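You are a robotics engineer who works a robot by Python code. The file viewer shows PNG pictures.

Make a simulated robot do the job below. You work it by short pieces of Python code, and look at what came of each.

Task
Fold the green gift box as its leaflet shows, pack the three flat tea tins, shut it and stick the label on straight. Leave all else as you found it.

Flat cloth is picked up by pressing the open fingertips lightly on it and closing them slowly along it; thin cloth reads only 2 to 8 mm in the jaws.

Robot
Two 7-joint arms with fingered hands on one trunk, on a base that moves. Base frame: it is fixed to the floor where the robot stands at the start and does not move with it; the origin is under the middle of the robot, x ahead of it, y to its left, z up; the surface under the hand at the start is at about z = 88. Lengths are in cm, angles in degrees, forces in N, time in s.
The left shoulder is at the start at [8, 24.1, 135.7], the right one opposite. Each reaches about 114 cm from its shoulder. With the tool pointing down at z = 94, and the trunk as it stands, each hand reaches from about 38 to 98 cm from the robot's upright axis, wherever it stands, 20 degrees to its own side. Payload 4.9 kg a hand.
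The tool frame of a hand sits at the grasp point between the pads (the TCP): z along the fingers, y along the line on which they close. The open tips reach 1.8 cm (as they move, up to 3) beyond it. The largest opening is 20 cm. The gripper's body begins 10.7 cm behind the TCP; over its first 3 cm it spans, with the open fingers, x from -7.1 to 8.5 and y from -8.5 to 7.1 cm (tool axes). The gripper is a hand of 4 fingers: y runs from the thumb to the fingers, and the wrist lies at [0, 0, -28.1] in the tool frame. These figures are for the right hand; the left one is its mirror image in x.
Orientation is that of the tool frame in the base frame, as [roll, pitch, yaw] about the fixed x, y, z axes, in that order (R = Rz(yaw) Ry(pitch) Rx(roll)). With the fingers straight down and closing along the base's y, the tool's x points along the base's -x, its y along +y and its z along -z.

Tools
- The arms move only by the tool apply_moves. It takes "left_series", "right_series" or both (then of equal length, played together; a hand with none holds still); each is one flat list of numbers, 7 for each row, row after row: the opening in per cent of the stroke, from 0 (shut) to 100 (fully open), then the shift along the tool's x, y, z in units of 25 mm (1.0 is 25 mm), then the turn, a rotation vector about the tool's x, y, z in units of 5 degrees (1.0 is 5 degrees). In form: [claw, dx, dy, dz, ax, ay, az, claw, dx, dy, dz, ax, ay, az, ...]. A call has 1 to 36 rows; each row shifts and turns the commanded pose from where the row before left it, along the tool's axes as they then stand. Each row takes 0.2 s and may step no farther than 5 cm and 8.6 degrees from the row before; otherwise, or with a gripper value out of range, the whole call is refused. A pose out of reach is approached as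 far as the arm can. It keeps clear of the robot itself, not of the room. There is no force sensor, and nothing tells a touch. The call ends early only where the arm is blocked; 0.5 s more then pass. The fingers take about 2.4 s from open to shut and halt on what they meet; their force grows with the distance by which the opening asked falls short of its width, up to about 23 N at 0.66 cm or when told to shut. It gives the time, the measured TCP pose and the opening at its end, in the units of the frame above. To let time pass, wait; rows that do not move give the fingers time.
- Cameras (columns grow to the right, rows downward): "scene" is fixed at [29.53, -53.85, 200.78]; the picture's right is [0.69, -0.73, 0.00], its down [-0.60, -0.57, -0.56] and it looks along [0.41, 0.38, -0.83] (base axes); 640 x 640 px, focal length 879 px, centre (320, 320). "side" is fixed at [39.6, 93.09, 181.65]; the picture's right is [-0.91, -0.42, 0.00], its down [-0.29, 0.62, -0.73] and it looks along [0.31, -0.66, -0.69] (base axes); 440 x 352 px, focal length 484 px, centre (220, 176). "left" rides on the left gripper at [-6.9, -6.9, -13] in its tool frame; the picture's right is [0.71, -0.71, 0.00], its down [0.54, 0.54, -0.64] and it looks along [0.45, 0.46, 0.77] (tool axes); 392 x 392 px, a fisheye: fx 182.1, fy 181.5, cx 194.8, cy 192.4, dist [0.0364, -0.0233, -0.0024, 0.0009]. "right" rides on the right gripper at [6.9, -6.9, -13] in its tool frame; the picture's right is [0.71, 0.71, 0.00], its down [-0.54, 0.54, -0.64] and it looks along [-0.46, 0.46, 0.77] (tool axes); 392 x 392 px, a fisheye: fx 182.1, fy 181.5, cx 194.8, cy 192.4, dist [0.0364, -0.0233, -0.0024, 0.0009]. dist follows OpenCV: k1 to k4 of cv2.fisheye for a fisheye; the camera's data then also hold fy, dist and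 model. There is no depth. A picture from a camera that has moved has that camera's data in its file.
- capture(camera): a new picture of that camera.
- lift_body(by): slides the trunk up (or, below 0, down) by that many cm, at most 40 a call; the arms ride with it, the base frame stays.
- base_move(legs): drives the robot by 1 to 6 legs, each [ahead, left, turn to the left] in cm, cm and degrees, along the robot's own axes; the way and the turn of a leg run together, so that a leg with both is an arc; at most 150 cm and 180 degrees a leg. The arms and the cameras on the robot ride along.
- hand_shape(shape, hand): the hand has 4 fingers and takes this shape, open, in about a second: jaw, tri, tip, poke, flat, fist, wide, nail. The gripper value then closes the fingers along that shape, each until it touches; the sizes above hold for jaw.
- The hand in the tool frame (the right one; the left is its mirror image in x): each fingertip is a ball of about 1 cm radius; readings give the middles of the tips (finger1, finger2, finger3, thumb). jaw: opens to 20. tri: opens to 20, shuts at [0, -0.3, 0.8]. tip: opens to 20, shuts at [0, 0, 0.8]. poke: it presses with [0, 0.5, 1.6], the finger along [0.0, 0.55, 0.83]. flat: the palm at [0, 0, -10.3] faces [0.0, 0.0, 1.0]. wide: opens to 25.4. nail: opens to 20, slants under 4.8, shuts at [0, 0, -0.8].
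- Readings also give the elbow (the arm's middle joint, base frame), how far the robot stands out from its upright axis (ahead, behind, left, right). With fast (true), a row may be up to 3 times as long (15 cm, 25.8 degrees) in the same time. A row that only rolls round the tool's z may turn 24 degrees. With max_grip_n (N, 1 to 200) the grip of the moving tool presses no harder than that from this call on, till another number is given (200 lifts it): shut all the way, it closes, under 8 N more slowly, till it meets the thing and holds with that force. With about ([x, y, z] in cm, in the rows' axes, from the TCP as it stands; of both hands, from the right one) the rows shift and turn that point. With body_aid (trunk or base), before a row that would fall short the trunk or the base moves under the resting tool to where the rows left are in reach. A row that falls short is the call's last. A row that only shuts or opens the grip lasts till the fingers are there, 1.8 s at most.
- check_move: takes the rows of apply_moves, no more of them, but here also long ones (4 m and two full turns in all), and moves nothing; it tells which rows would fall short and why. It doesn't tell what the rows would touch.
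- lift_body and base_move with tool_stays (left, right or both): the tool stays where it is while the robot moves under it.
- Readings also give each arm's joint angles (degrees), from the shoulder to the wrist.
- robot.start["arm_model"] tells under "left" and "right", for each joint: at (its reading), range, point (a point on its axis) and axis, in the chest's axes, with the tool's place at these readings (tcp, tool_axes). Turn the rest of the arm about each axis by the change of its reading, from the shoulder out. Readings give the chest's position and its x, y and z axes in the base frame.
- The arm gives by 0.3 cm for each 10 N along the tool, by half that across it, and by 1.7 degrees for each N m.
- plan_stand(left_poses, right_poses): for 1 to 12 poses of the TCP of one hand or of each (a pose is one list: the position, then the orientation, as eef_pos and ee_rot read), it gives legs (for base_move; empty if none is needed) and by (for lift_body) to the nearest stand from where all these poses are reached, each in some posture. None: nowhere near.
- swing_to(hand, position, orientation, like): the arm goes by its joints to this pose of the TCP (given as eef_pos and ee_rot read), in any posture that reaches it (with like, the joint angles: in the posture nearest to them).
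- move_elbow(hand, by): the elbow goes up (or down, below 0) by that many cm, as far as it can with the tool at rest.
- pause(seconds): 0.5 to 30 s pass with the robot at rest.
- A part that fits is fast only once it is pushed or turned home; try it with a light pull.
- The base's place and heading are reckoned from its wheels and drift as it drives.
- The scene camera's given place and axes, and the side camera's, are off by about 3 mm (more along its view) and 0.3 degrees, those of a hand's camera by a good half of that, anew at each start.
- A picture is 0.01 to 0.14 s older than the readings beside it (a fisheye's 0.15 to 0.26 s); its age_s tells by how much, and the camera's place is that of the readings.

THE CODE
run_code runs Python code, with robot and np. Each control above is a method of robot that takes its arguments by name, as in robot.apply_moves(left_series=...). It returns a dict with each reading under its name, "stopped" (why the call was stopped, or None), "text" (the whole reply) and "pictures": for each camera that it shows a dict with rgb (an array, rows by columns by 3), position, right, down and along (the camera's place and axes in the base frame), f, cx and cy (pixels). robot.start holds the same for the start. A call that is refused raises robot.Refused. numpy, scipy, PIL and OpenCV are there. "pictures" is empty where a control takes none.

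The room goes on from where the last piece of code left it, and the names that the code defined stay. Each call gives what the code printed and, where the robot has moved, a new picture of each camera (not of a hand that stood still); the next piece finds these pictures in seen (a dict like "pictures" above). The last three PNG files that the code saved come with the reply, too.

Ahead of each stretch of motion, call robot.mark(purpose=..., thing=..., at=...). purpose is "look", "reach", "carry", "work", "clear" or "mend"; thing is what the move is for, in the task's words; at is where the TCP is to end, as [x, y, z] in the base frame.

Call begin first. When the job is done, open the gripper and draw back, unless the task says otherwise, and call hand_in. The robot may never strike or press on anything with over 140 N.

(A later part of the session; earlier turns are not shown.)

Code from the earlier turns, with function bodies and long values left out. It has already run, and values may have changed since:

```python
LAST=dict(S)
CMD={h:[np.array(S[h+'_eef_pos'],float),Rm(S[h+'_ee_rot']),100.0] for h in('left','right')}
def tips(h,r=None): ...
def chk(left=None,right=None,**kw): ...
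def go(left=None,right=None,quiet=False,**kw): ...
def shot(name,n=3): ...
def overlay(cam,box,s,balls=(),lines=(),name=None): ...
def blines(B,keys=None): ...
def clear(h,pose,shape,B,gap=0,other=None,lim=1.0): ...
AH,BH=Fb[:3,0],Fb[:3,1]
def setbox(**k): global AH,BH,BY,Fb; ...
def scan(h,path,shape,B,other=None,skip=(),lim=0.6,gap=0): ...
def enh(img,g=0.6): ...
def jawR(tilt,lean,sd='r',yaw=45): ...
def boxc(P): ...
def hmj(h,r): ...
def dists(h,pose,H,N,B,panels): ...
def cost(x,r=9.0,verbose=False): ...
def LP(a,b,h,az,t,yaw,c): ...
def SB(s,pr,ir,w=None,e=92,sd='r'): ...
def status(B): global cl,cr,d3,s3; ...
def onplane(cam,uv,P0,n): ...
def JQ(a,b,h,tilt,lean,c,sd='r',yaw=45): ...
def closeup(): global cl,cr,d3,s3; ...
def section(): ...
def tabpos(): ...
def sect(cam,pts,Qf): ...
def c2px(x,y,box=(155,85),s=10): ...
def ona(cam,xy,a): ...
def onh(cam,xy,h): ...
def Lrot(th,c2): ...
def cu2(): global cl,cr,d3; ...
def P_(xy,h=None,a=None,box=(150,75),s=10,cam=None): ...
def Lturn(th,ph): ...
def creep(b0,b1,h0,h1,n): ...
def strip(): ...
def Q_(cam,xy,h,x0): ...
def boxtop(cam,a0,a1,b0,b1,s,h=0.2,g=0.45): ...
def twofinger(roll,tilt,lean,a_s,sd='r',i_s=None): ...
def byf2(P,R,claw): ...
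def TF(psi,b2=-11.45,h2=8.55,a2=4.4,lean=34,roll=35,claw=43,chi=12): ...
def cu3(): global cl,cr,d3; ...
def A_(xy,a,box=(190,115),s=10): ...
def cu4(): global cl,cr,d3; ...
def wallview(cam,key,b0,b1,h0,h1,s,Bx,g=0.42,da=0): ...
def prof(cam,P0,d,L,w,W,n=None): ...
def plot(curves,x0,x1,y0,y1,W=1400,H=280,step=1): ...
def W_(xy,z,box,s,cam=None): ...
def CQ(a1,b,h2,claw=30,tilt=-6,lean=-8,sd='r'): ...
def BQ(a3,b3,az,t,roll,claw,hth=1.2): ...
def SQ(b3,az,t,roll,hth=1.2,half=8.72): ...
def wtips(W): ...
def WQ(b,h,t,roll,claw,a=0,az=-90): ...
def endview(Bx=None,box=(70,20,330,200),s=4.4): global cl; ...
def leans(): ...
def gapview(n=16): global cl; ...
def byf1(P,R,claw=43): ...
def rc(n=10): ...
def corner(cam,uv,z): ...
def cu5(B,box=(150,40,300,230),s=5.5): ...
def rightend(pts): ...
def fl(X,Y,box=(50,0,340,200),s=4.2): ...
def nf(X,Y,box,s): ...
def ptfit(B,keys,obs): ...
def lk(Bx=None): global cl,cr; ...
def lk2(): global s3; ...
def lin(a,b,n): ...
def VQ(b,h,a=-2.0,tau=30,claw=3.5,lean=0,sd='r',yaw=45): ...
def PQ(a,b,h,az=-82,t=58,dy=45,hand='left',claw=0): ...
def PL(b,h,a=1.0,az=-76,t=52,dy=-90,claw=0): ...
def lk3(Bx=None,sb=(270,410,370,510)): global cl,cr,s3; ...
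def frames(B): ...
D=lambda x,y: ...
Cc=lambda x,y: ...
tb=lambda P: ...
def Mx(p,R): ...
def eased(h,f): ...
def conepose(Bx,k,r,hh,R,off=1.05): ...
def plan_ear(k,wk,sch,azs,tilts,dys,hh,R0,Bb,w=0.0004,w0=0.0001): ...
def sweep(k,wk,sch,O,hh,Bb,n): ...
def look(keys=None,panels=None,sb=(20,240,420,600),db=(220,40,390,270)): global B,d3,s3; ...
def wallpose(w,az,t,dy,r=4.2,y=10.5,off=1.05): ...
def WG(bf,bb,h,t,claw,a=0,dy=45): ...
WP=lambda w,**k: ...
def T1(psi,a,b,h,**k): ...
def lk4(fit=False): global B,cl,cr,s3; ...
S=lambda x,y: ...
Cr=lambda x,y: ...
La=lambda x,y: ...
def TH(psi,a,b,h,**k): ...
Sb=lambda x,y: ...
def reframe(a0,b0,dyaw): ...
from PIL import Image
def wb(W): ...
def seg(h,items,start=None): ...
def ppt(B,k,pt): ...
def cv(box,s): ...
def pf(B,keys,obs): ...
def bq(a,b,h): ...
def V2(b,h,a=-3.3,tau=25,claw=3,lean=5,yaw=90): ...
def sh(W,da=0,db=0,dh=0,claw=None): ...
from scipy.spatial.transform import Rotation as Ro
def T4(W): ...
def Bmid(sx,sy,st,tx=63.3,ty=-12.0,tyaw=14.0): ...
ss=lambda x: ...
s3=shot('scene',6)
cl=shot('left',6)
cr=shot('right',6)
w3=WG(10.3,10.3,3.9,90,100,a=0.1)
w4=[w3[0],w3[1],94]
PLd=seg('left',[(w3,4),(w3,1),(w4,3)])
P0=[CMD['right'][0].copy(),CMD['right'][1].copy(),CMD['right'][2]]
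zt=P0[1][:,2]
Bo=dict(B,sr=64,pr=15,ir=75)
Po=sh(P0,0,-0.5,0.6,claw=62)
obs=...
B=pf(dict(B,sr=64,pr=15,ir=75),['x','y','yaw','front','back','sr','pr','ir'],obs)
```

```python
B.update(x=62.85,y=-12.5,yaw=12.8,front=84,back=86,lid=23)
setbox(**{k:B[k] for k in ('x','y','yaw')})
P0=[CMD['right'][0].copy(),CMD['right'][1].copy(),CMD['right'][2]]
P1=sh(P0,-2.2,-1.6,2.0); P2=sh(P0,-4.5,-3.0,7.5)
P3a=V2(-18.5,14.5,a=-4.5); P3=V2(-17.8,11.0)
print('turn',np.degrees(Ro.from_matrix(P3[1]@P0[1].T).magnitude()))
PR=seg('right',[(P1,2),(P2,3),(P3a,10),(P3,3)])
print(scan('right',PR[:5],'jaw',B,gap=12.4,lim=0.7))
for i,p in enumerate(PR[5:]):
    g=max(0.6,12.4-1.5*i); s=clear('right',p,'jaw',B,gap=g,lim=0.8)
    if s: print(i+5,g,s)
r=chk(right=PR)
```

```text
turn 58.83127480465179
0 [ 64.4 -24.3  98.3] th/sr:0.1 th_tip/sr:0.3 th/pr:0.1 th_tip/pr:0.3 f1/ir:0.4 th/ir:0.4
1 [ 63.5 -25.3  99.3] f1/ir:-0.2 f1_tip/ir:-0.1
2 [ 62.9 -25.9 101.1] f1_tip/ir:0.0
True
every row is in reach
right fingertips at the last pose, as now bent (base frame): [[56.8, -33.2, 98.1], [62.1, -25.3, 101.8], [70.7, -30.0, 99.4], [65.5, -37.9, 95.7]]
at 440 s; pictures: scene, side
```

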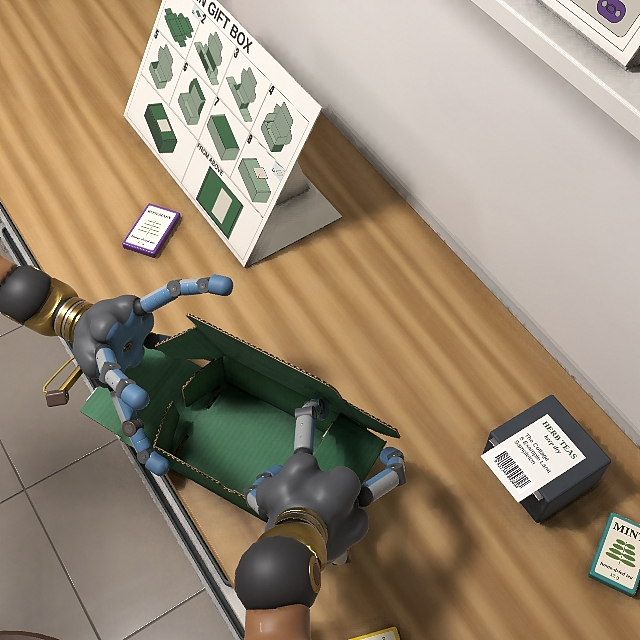

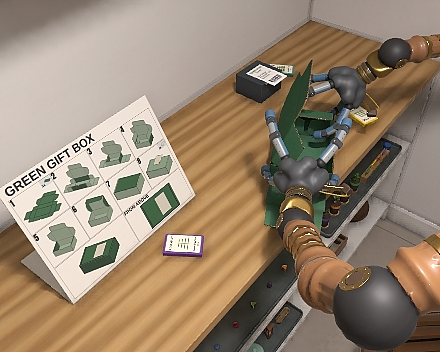

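```python
P1=sh(P0,-2.2,-0.7,2.4,claw=72); P2=sh(P0,-4.8,-1.6,8.0,claw=72)
PR=seg('right',[(P1,3),(P2,3),(P3a,10),(P3,3)])
print(scan('right',PR[:6],'jaw',B,gap=14.4,lim=0.7))
for i,p in enumerate(PR[6:]):
    for g in (max(0.6,14.4-1.5*i),max(0.6,14.4-2.5*i)):
        s=clear('right',p,'jaw',B,gap=g,lim=0.8)
        if s: print(i+6,g,s)
```

```text
0 [ 64.6 -23.6  98.1] f2_tip/lid:0.5 th/sr:0.4 th_tip/sr:0.6 th/pr:0.4
1 [ 64.  -24.   98.9] th/sr:0.3 th_tip/sr:0.5 th/pr:0.3 th_tip/pr:0.5 th/ir:0.6
2 [ 63.3 -24.4  99.7] th/sr:0.6 th_tip/sr:0.5 th/pr:0.5 th_tip/pr:0.5 th/ir:0.6
3 [ 62.5 -24.9 101.5] th_tip/sr:0.6 th_tip/pr:0.5 th_tip/ir:0.5
True
at 440 s; pictures: none, as the robot has not moved
```

```python
robot.mark(purpose="clear",thing="right side wall of the green gift box",at=[float(v) for v in P2[0]])
go(right=PR[:6])
s3=shot('scene',6)
overlay(dict(s3,rgb=enh(s3['rgb'],0.7)),(40,260,410,560),3,lines=blines(B),name='a.png')
```

```text
t 441.7 stopped None
right jaw p [ 61.04 -25.78 105.67] err [0.06 0.09 0.4 ] rerr [ 0.06  0.12 -0.17] gap 14.22 q [90.8, 62.4, -111.8, 133.6, 36.7, -49.8, 1.3] elb [11.42, -63.1, 123.89]
   tips tool [[8.16, -0.03, 0.78], [0.01, 8.1, 0.79], [-8.15, 0.0, 0.78], [0.0, -8.18, 0.76]]
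   tips base [[56.11, -19.97, 102.65], [64.41, -20.27, 110.62], [66.98, -31.07, 107.63], [58.66, -30.8, 99.62]]
at 442 s; pictures: scene, right, side, a.png
```

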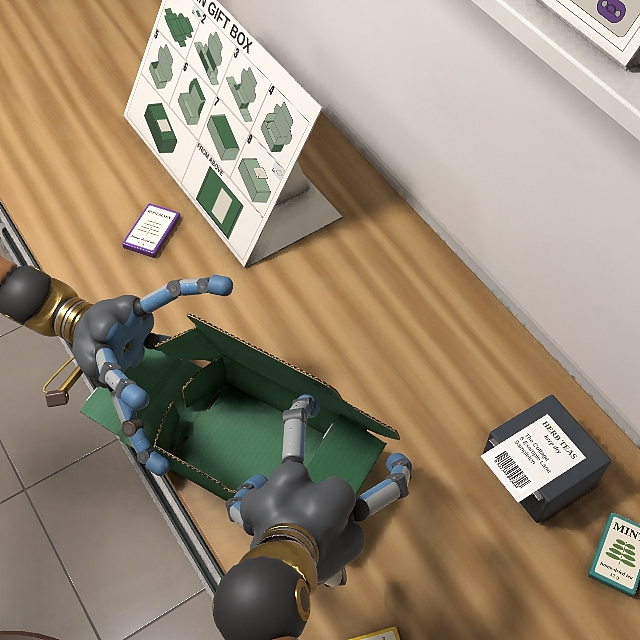

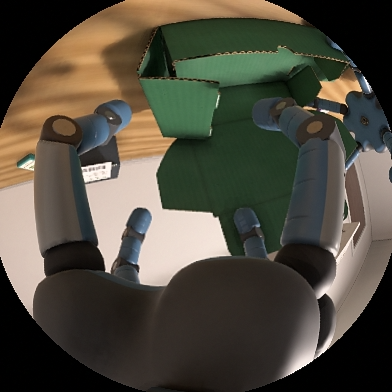

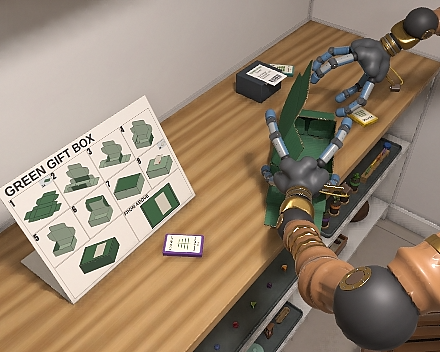

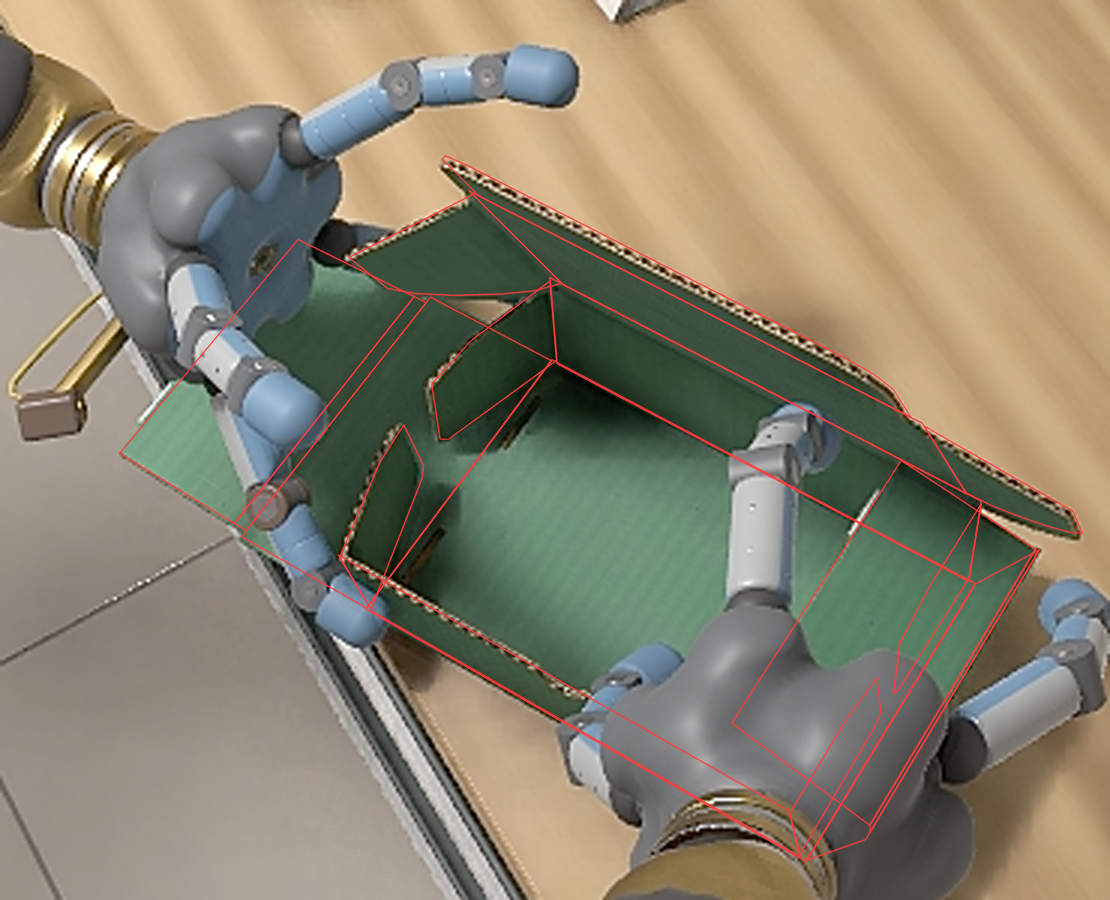

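```python
robot.mark(purpose="reach",thing="right side wall of the green gift box",at=[float(v) for v in P3[0]])
go(right=PR[6:])
s3=shot('scene',6); d3=shot('side',6); cl=shot('left',6); cr=shot('right',6)
overlay(dict(s3,rgb=enh(s3['rgb'],0.7)),(40,260,410,560),3,lines=blines(B),name='a.png')
overlay(dict(cl,rgb=enh(cl['rgb'],0.5)),(60,40,340,290),4,lines=blines(B),name='b.png')
overlay(dict(cr,rgb=enh(cr['rgb'],0.5)),(100,40,380,320),4,lines=blines(B),name='c.png')
```

```text
t 444.8 stopped None
right jaw p [ 63.59 -31.95  99.57] err [-0.31  0.12  0.3 ] rerr [ 0.46 -0.2   0.24] gap 0.63 q [65.8, 84.2, -111.3, 98.3, 106.0, -57.5, -80.3] elb [29.98, -63.08, 140.12]
   tips tool [[1.29, -0.04, 0.66], [0.03, 1.15, 0.83], [-1.19, 0.06, 0.77], [0.0, -1.23, 0.76]]
   tips base [[62.34, -31.99, 98.84], [63.27, -30.59, 99.31], [64.72, -31.29, 99.01], [63.88, -32.69, 98.36]]
at 445 s; pictures: scene, right, side, a.png, b.png, c.png
```

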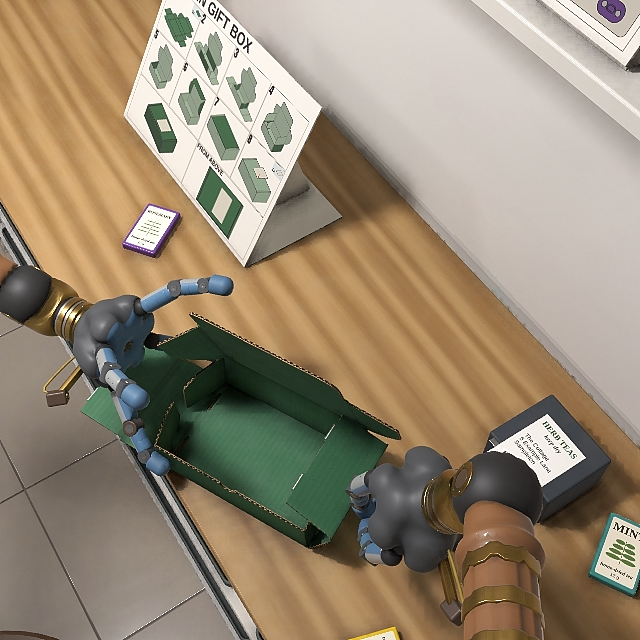

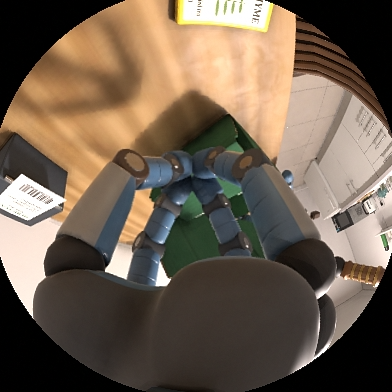

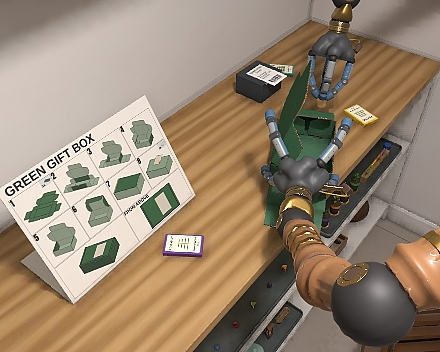

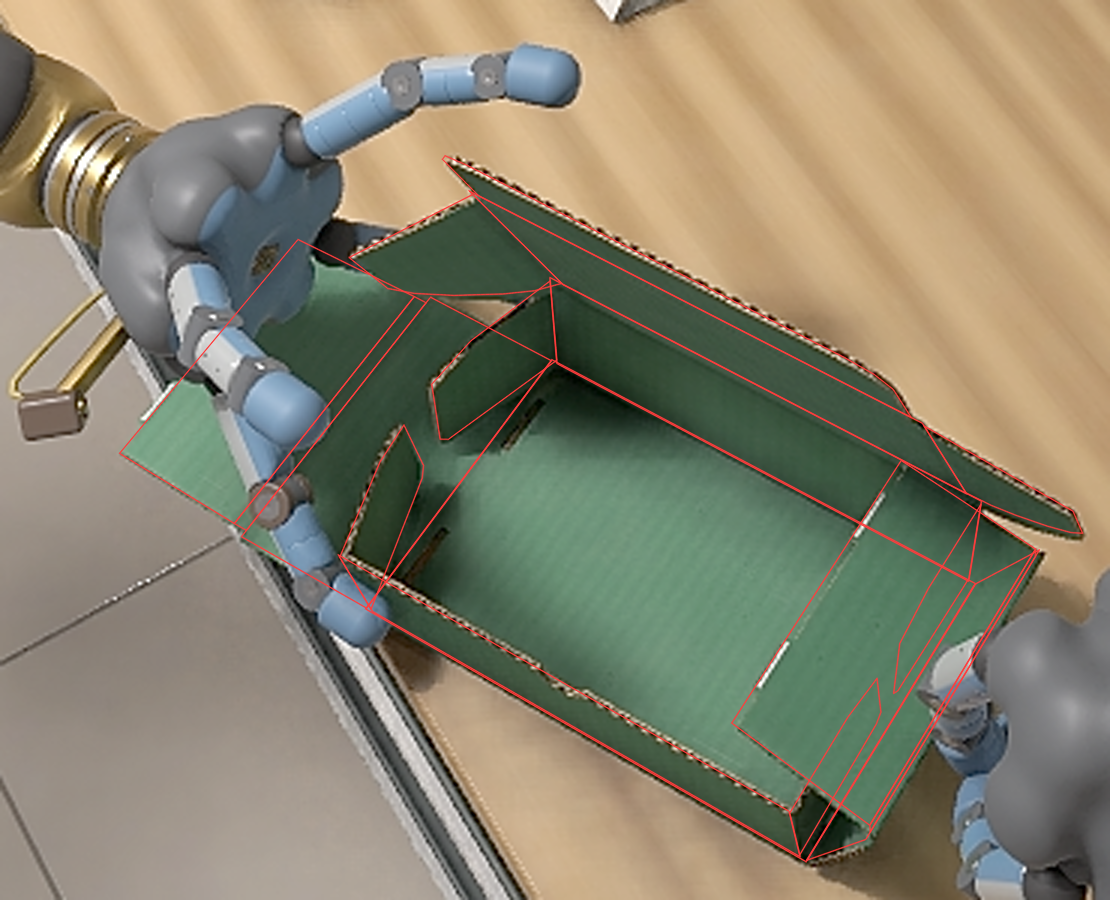

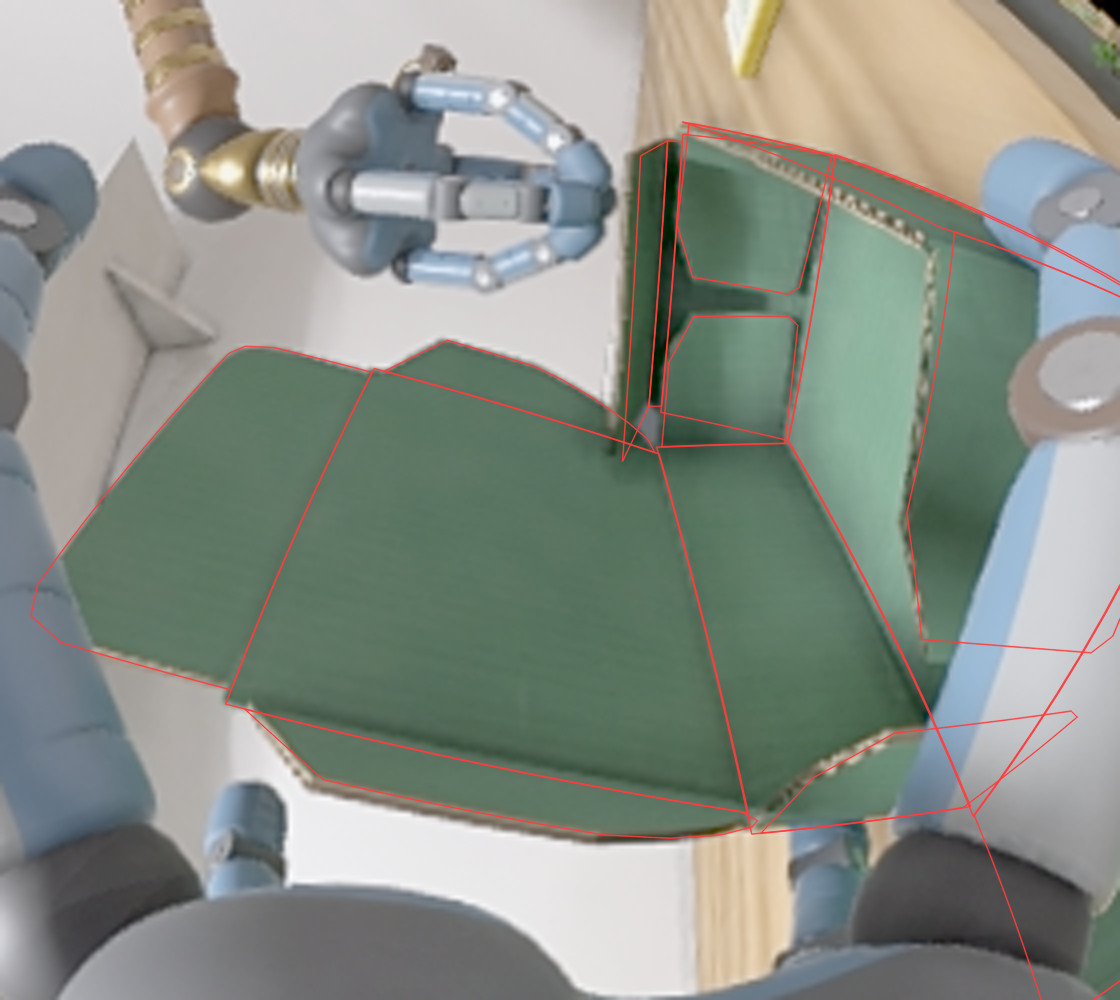

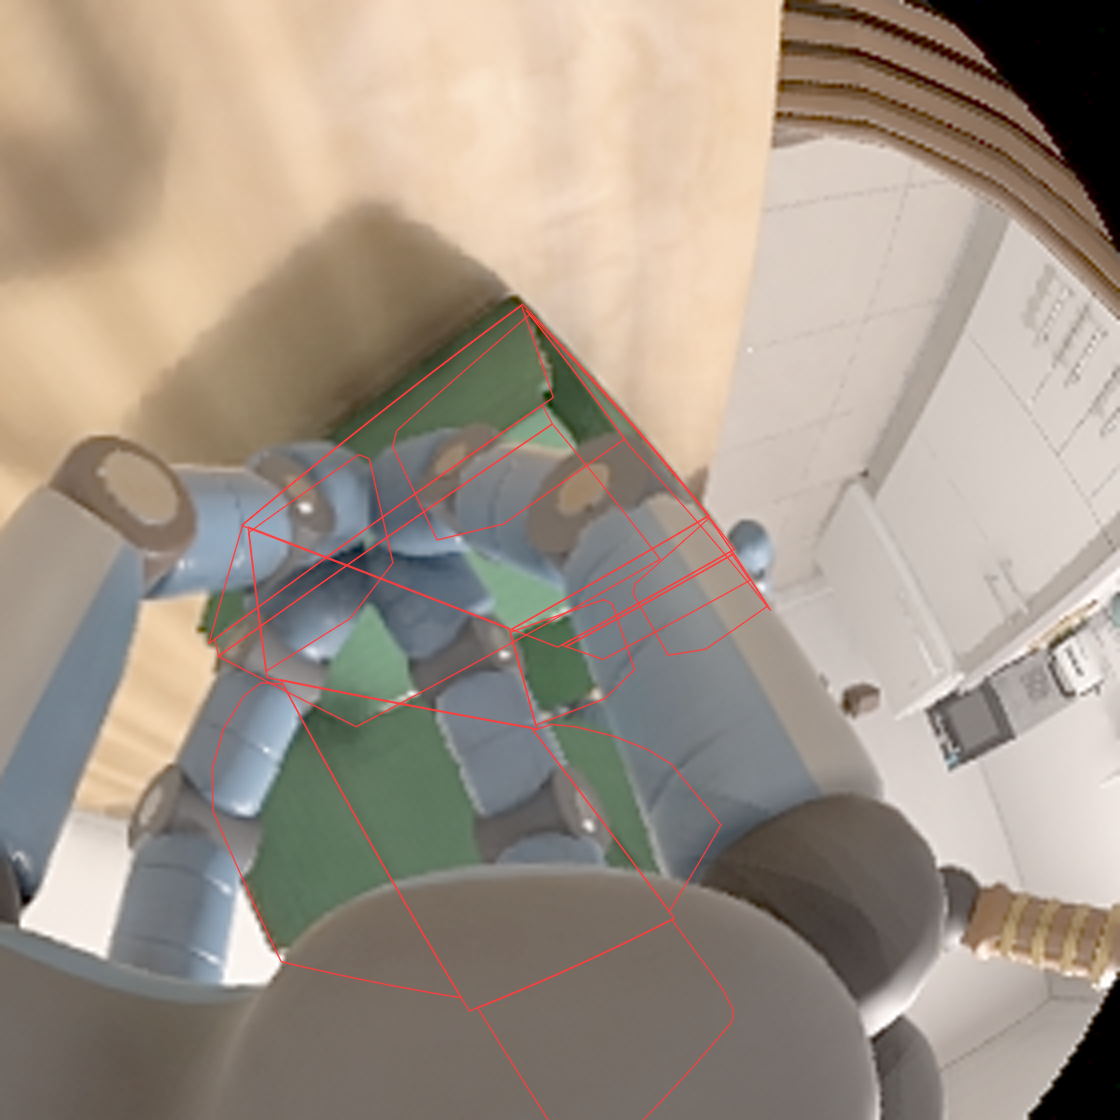

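```python
def V3(b,h,a=-3.3,tau=25,claw=3,lean=5,f2=(0.03,1.15,0.83),off=(-0.25,0.1,0.25)):
    R=jawR(tau,lean,'r',90)
    return [bq(a,b,h)-R@np.array(f2)-np.array(off),R,claw]
def apex(sr,pr):
    s=np.radians(sr); p=np.radians(sr+pr)
    return np.array([-11.87-7.28*np.cos(s)-0.72*np.cos(p),7.28*np.sin(s)+0.72*np.sin(p)])
pts=[(-16.6,9.3),(-15.4,8.65),(-14.45,8.58),(-13.9,8.72),(-13.35,8.85),(-12.9,8.92),(-12.45,8.97),(-12.1,8.98),(-11.8,8.98)]
PV=[V3(b,h) for b,h in pts]
for p in PV[-1:]: print(clear('right',p,'jaw',dict(B,sr=87,pr=24,ir=69),gap=0.5,lim=1.0))
robot.mark(purpose="work",thing="right side wall of the green gift box",at=[float(v) for v in PV[-1][0]])
go(right=PV)
def lk5(Bx=None):
    global s3,cl,cr
    Bx=B if Bx is None else Bx
    s3=shot('scene',6); cl=shot('left',8); cr=shot('right',6)
    print('L',[boxc(p).round(2).tolist() for p in tips('left')[2:]])
    print('R',[boxc(p).round(2).tolist() for p in tips('right')])
    ks=('sr','pr','ir','front','back','efr','ebr')
    overlay(dict(cl,rgb=enh(cl['rgb'],0.42)),(190,55,300,175),9,lines=blines(Bx,ks),name='a.png'); Image.fromarray(np.rot90(np.array(Image.open('a.png')),-1)).save('a.png')
    overlay(dict(cr,rgb=enh(cr['rgb'],0.45)),(130,90,290,250),7,lines=blines(Bx,ks),name='c.png')
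    overlay(dict(s3,rgb=enh(s3['rgb'],0.55)),(250,410,400,560),7,lines=blines(Bx,ks),name='b.png')
Cr5=cv((130,90),7); Sb5=cv((250,410),7)
lk5(dict(B,sr=87))
```

```text
f1_tip/efr:0.6 f2_tip/efr:0.5 f1_tip/sr:0.0 f2_tip/sr:0.4 f3_tip/sr:0.2 th_tip/sr:0.8 f1_tip/pr:-0.1 f2_tip/pr:-0.3 f3_tip/pr:-0.0 th_tip/pr:0.8 f1_tip/ir:-0.1 f2_tip/ir:-0.3 f3_tip/ir:-0.0
t 447.1 stopped None
right jaw p [ 62.78 -25.96  97.48] err [-0.03  0.23  0.38] rerr [ 0.55 -0.18  0.14] gap 0.52 q [62.0, 83.3, -113.7, 101.4, 102.1, -53.0, -73.0] elb [32.33, -61.5, 139.04]
   tips tool [[1.3, 0.06, 0.76], [-0.06, 1.4, 0.88], [-1.33, -0.01, 0.86], [0.03, -1.35, 0.94]]
   tips base [[61.49, -25.86, 96.7], [62.49, -24.34, 97.29], [64.06, -25.3, 96.83], [63.06, -26.73, 96.05]]
L [[9.07, 10.42, 4.33], [-9.33, 10.07, 4.29]]
R [[-4.28, -12.73, 8.6], [-2.98, -11.47, 9.19], [-1.65, -12.75, 8.73], [-2.95, -13.92, 7.95]]
at 447 s; pictures: scene, right, side, a.png, c.png, b.png
```

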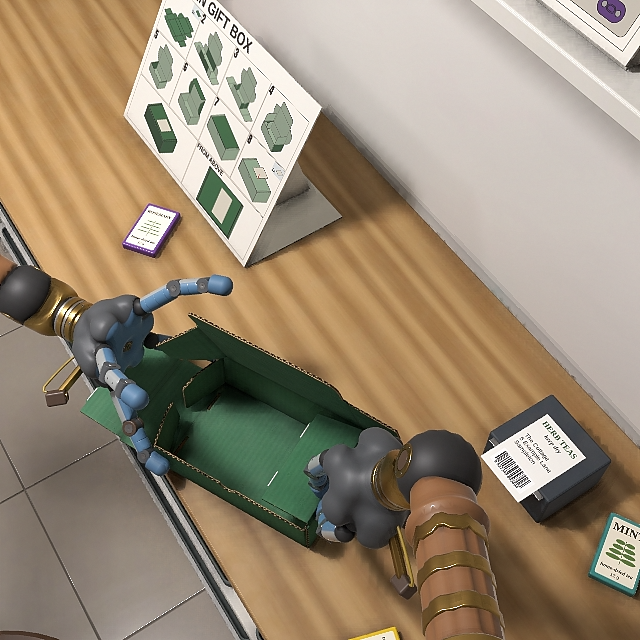

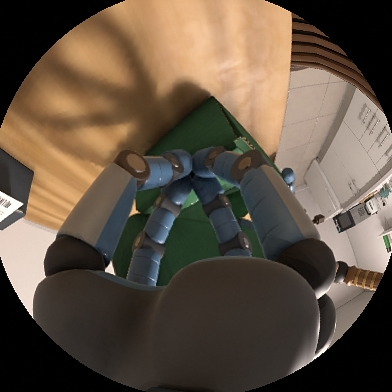

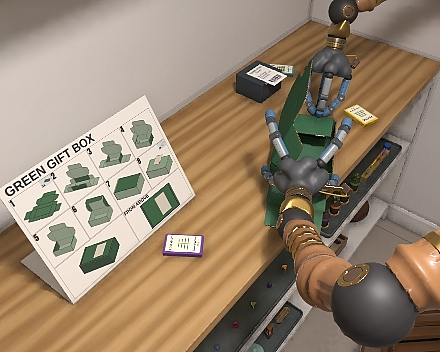

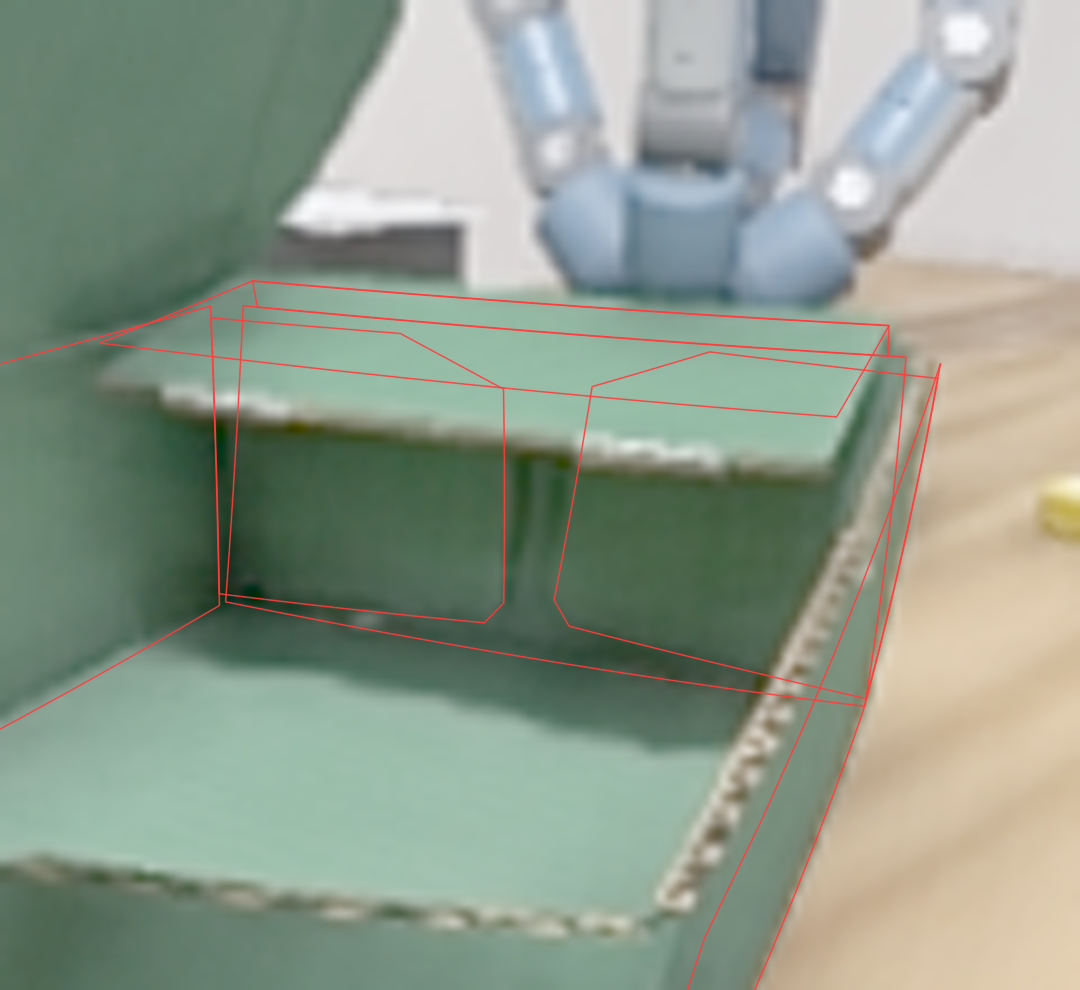

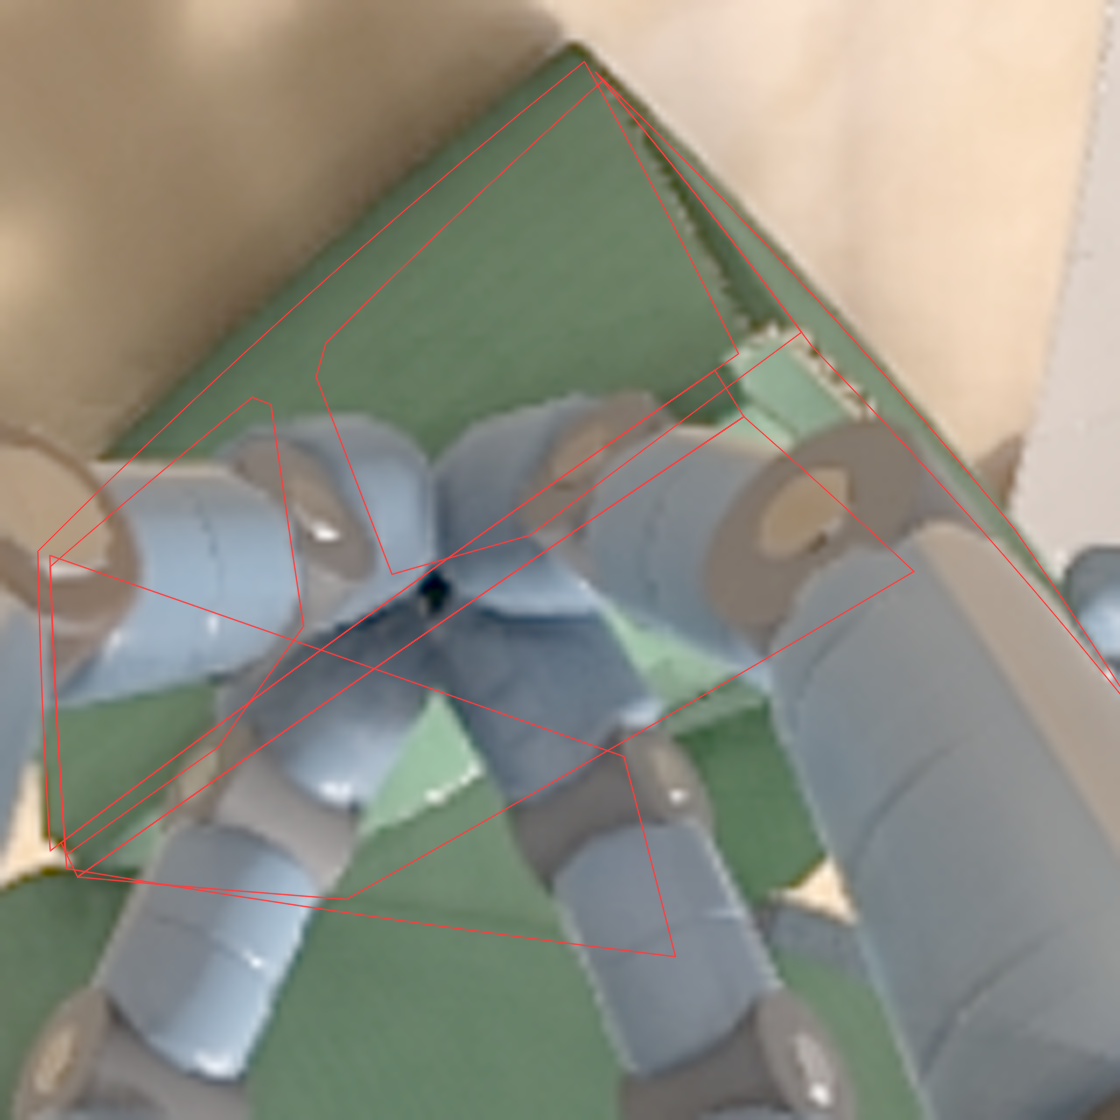

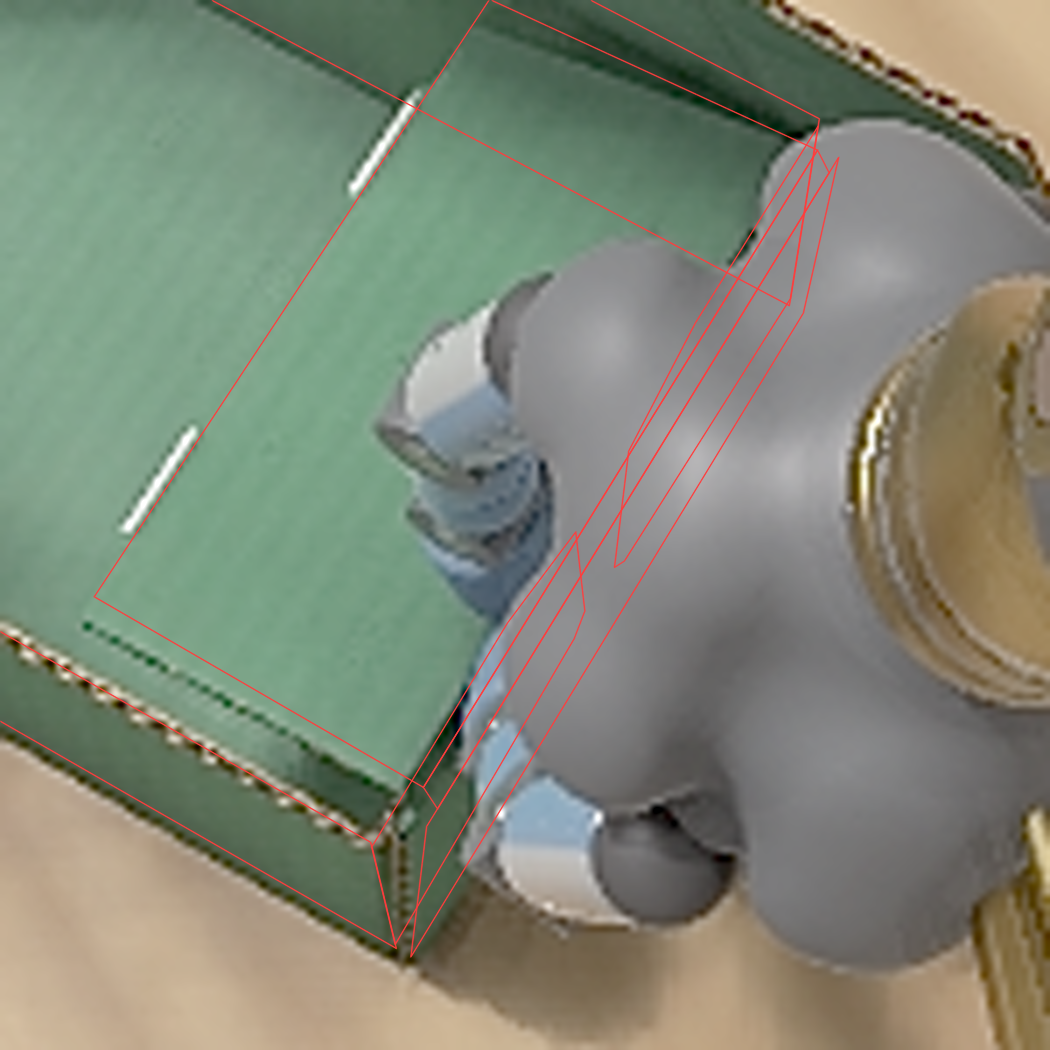

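```python
wq=[CMD['left'][0].copy(),CMD['left'][1].copy(),90]
robot.mark(purpose="work",thing="front and back walls of the green gift box",at=[float(v) for v in wq[0]])
go(left=seg('left',[(wq,3)]))
B.update(sr=90,pr=26,ir=71)
lk5(dict(B,front=90,back=90))
```

```text
t 448.4 stopped None
left wide p [ 60.64  -2.84 101.5 ] err [-0.26  0.1  -0.09] rerr [ 0.77  0.4  -0.35] gap 19.82 q [50.9, 67.2, -129.6, 97.2, 35.2, 33.5, 63.4] elb [35.98, 53.12, 126.14]
   tips tool [[-10.57, 0.03, 0.96], [0.0, 10.85, 0.73], [12.02, 0.52, 0.21], [-0.01, -12.03, 0.3]]
   tips base [[53.68, -5.65, 109.01], [68.32, -1.83, 109.13], [69.25, -0.83, 93.33], [52.38, -5.04, 93.03]]
L [[8.82, 9.97, 5.23], [-8.55, 9.59, 4.93]]
R [[-4.19, -13.09, 8.52], [-3.11, -11.78, 9.12], [-1.65, -13.14, 8.73], [-2.98, -14.13, 7.94]]
at 448 s; pictures: scene, left, side, a.png, c.png, b.png
```

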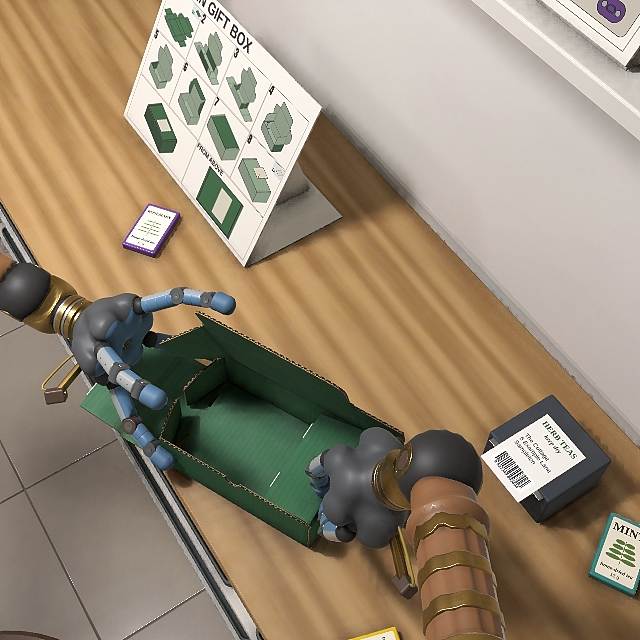

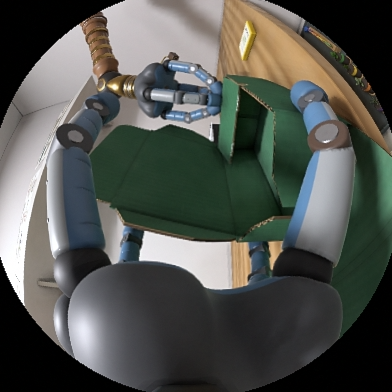

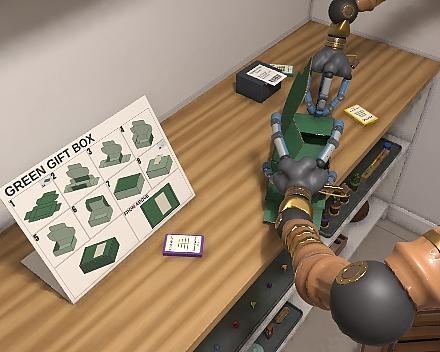

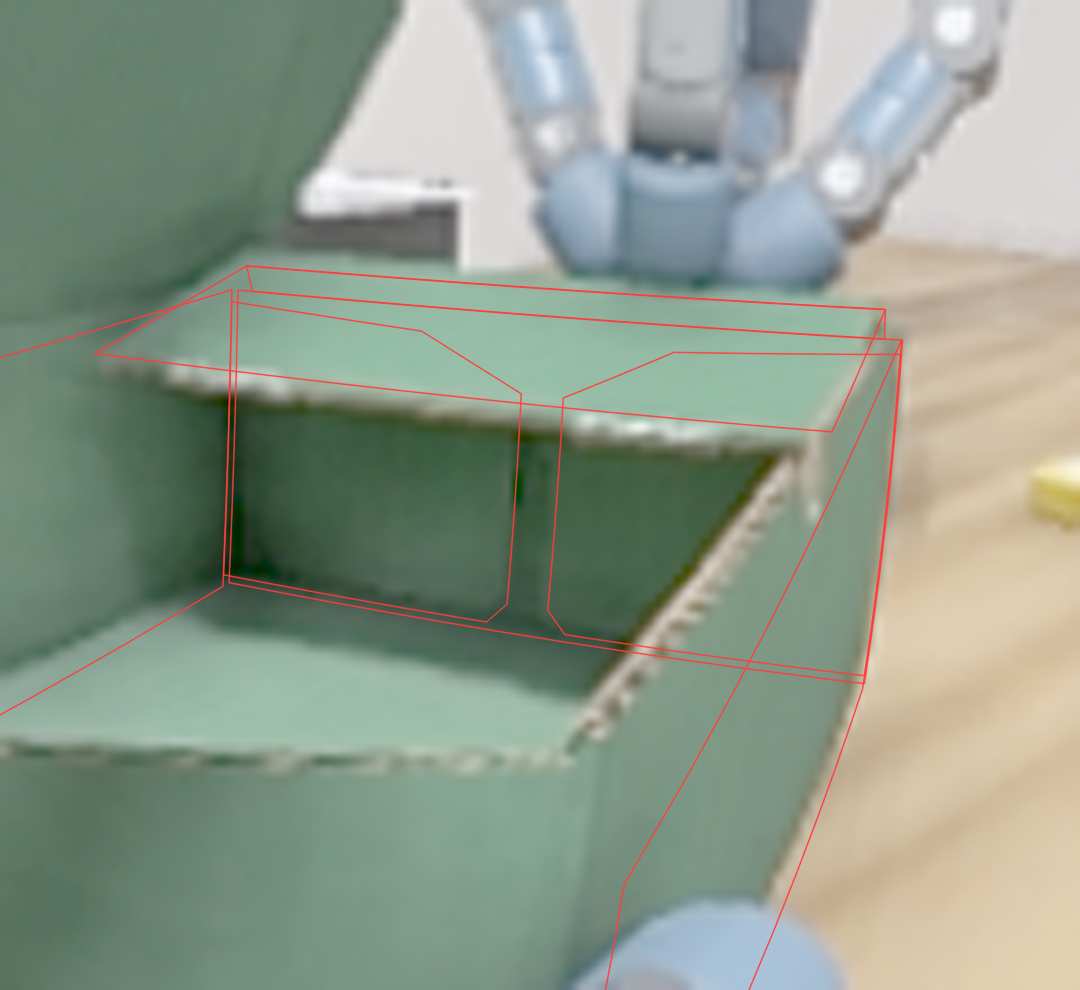

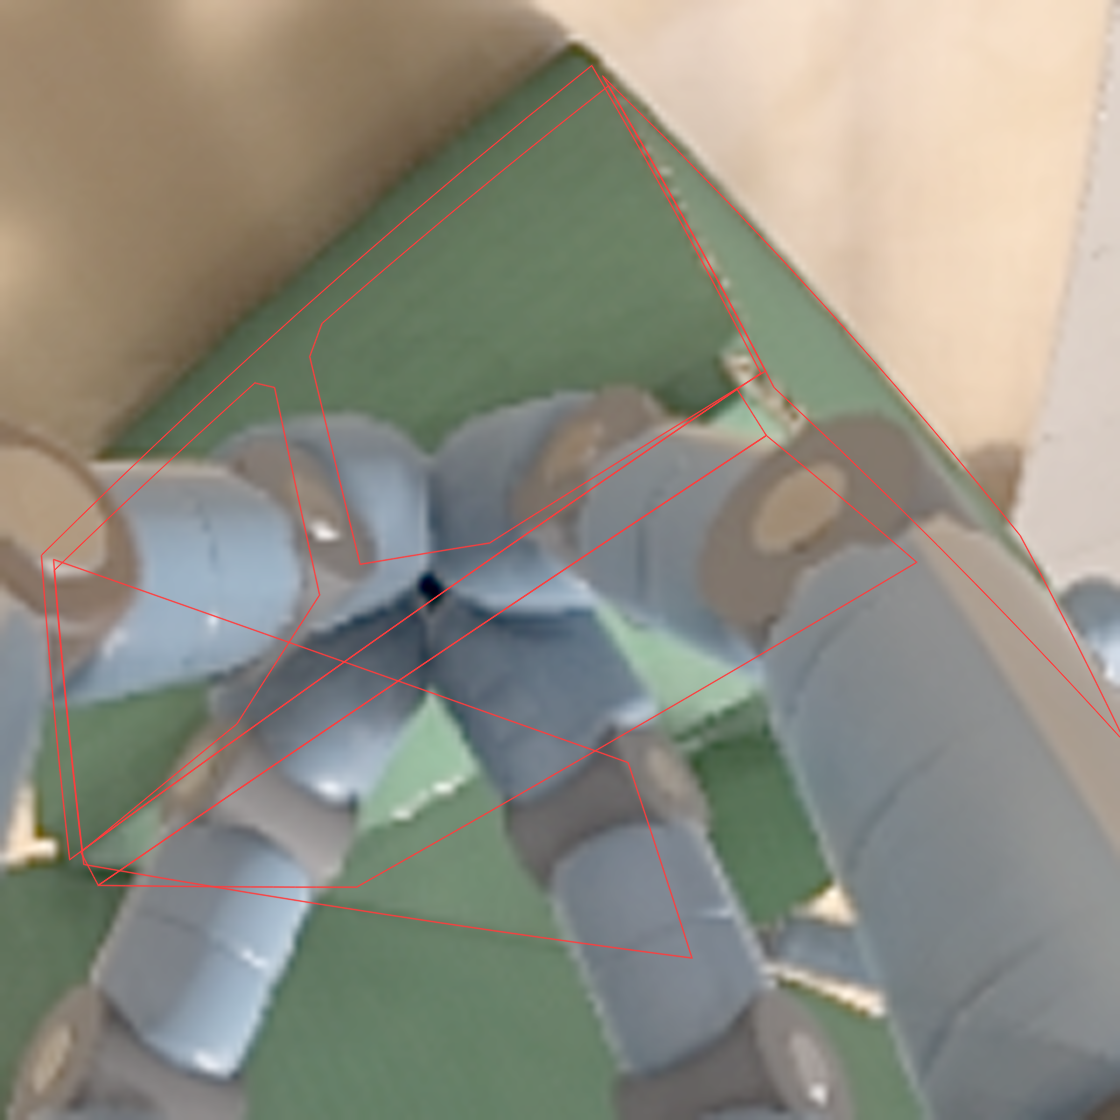

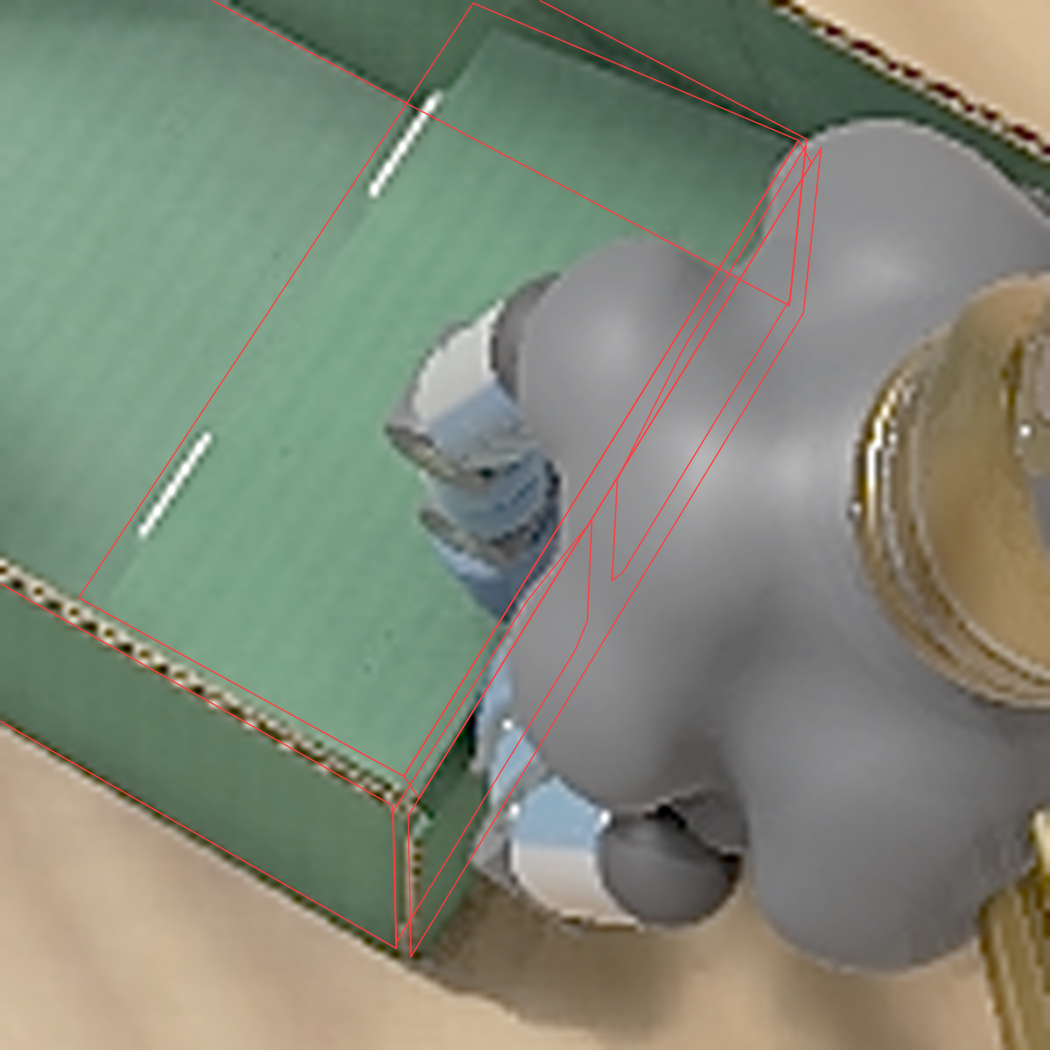

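```python
d3=shot('side',6)
overlay(dict(s3,rgb=enh(s3['rgb'],0.7)),(40,260,410,560),3,lines=blines(dict(B,front=90,back=90)),name='a.png')
overlay(dict(cl,rgb=enh(cl['rgb'],0.5)),(60,40,340,290),4,lines=blines(dict(B,front=90,back=90)),name='b.png')
print(LAST['right_eef_pos']-CMD['right'][0] if isinstance(LAST['right_eef_pos'],np.ndarray) else np.array(LAST['right_eef_pos'])-CMD['right'][0], LAST['right_fingertips'])
```

```text
[-0.02  0.02  0.36] [[1.18, -0.11, 0.76], [0.04, 1.29, 0.87], [-1.37, -0.17, 0.76], [0.03, -1.35, 0.94]]
at 448 s; pictures: a.png, b.png
```

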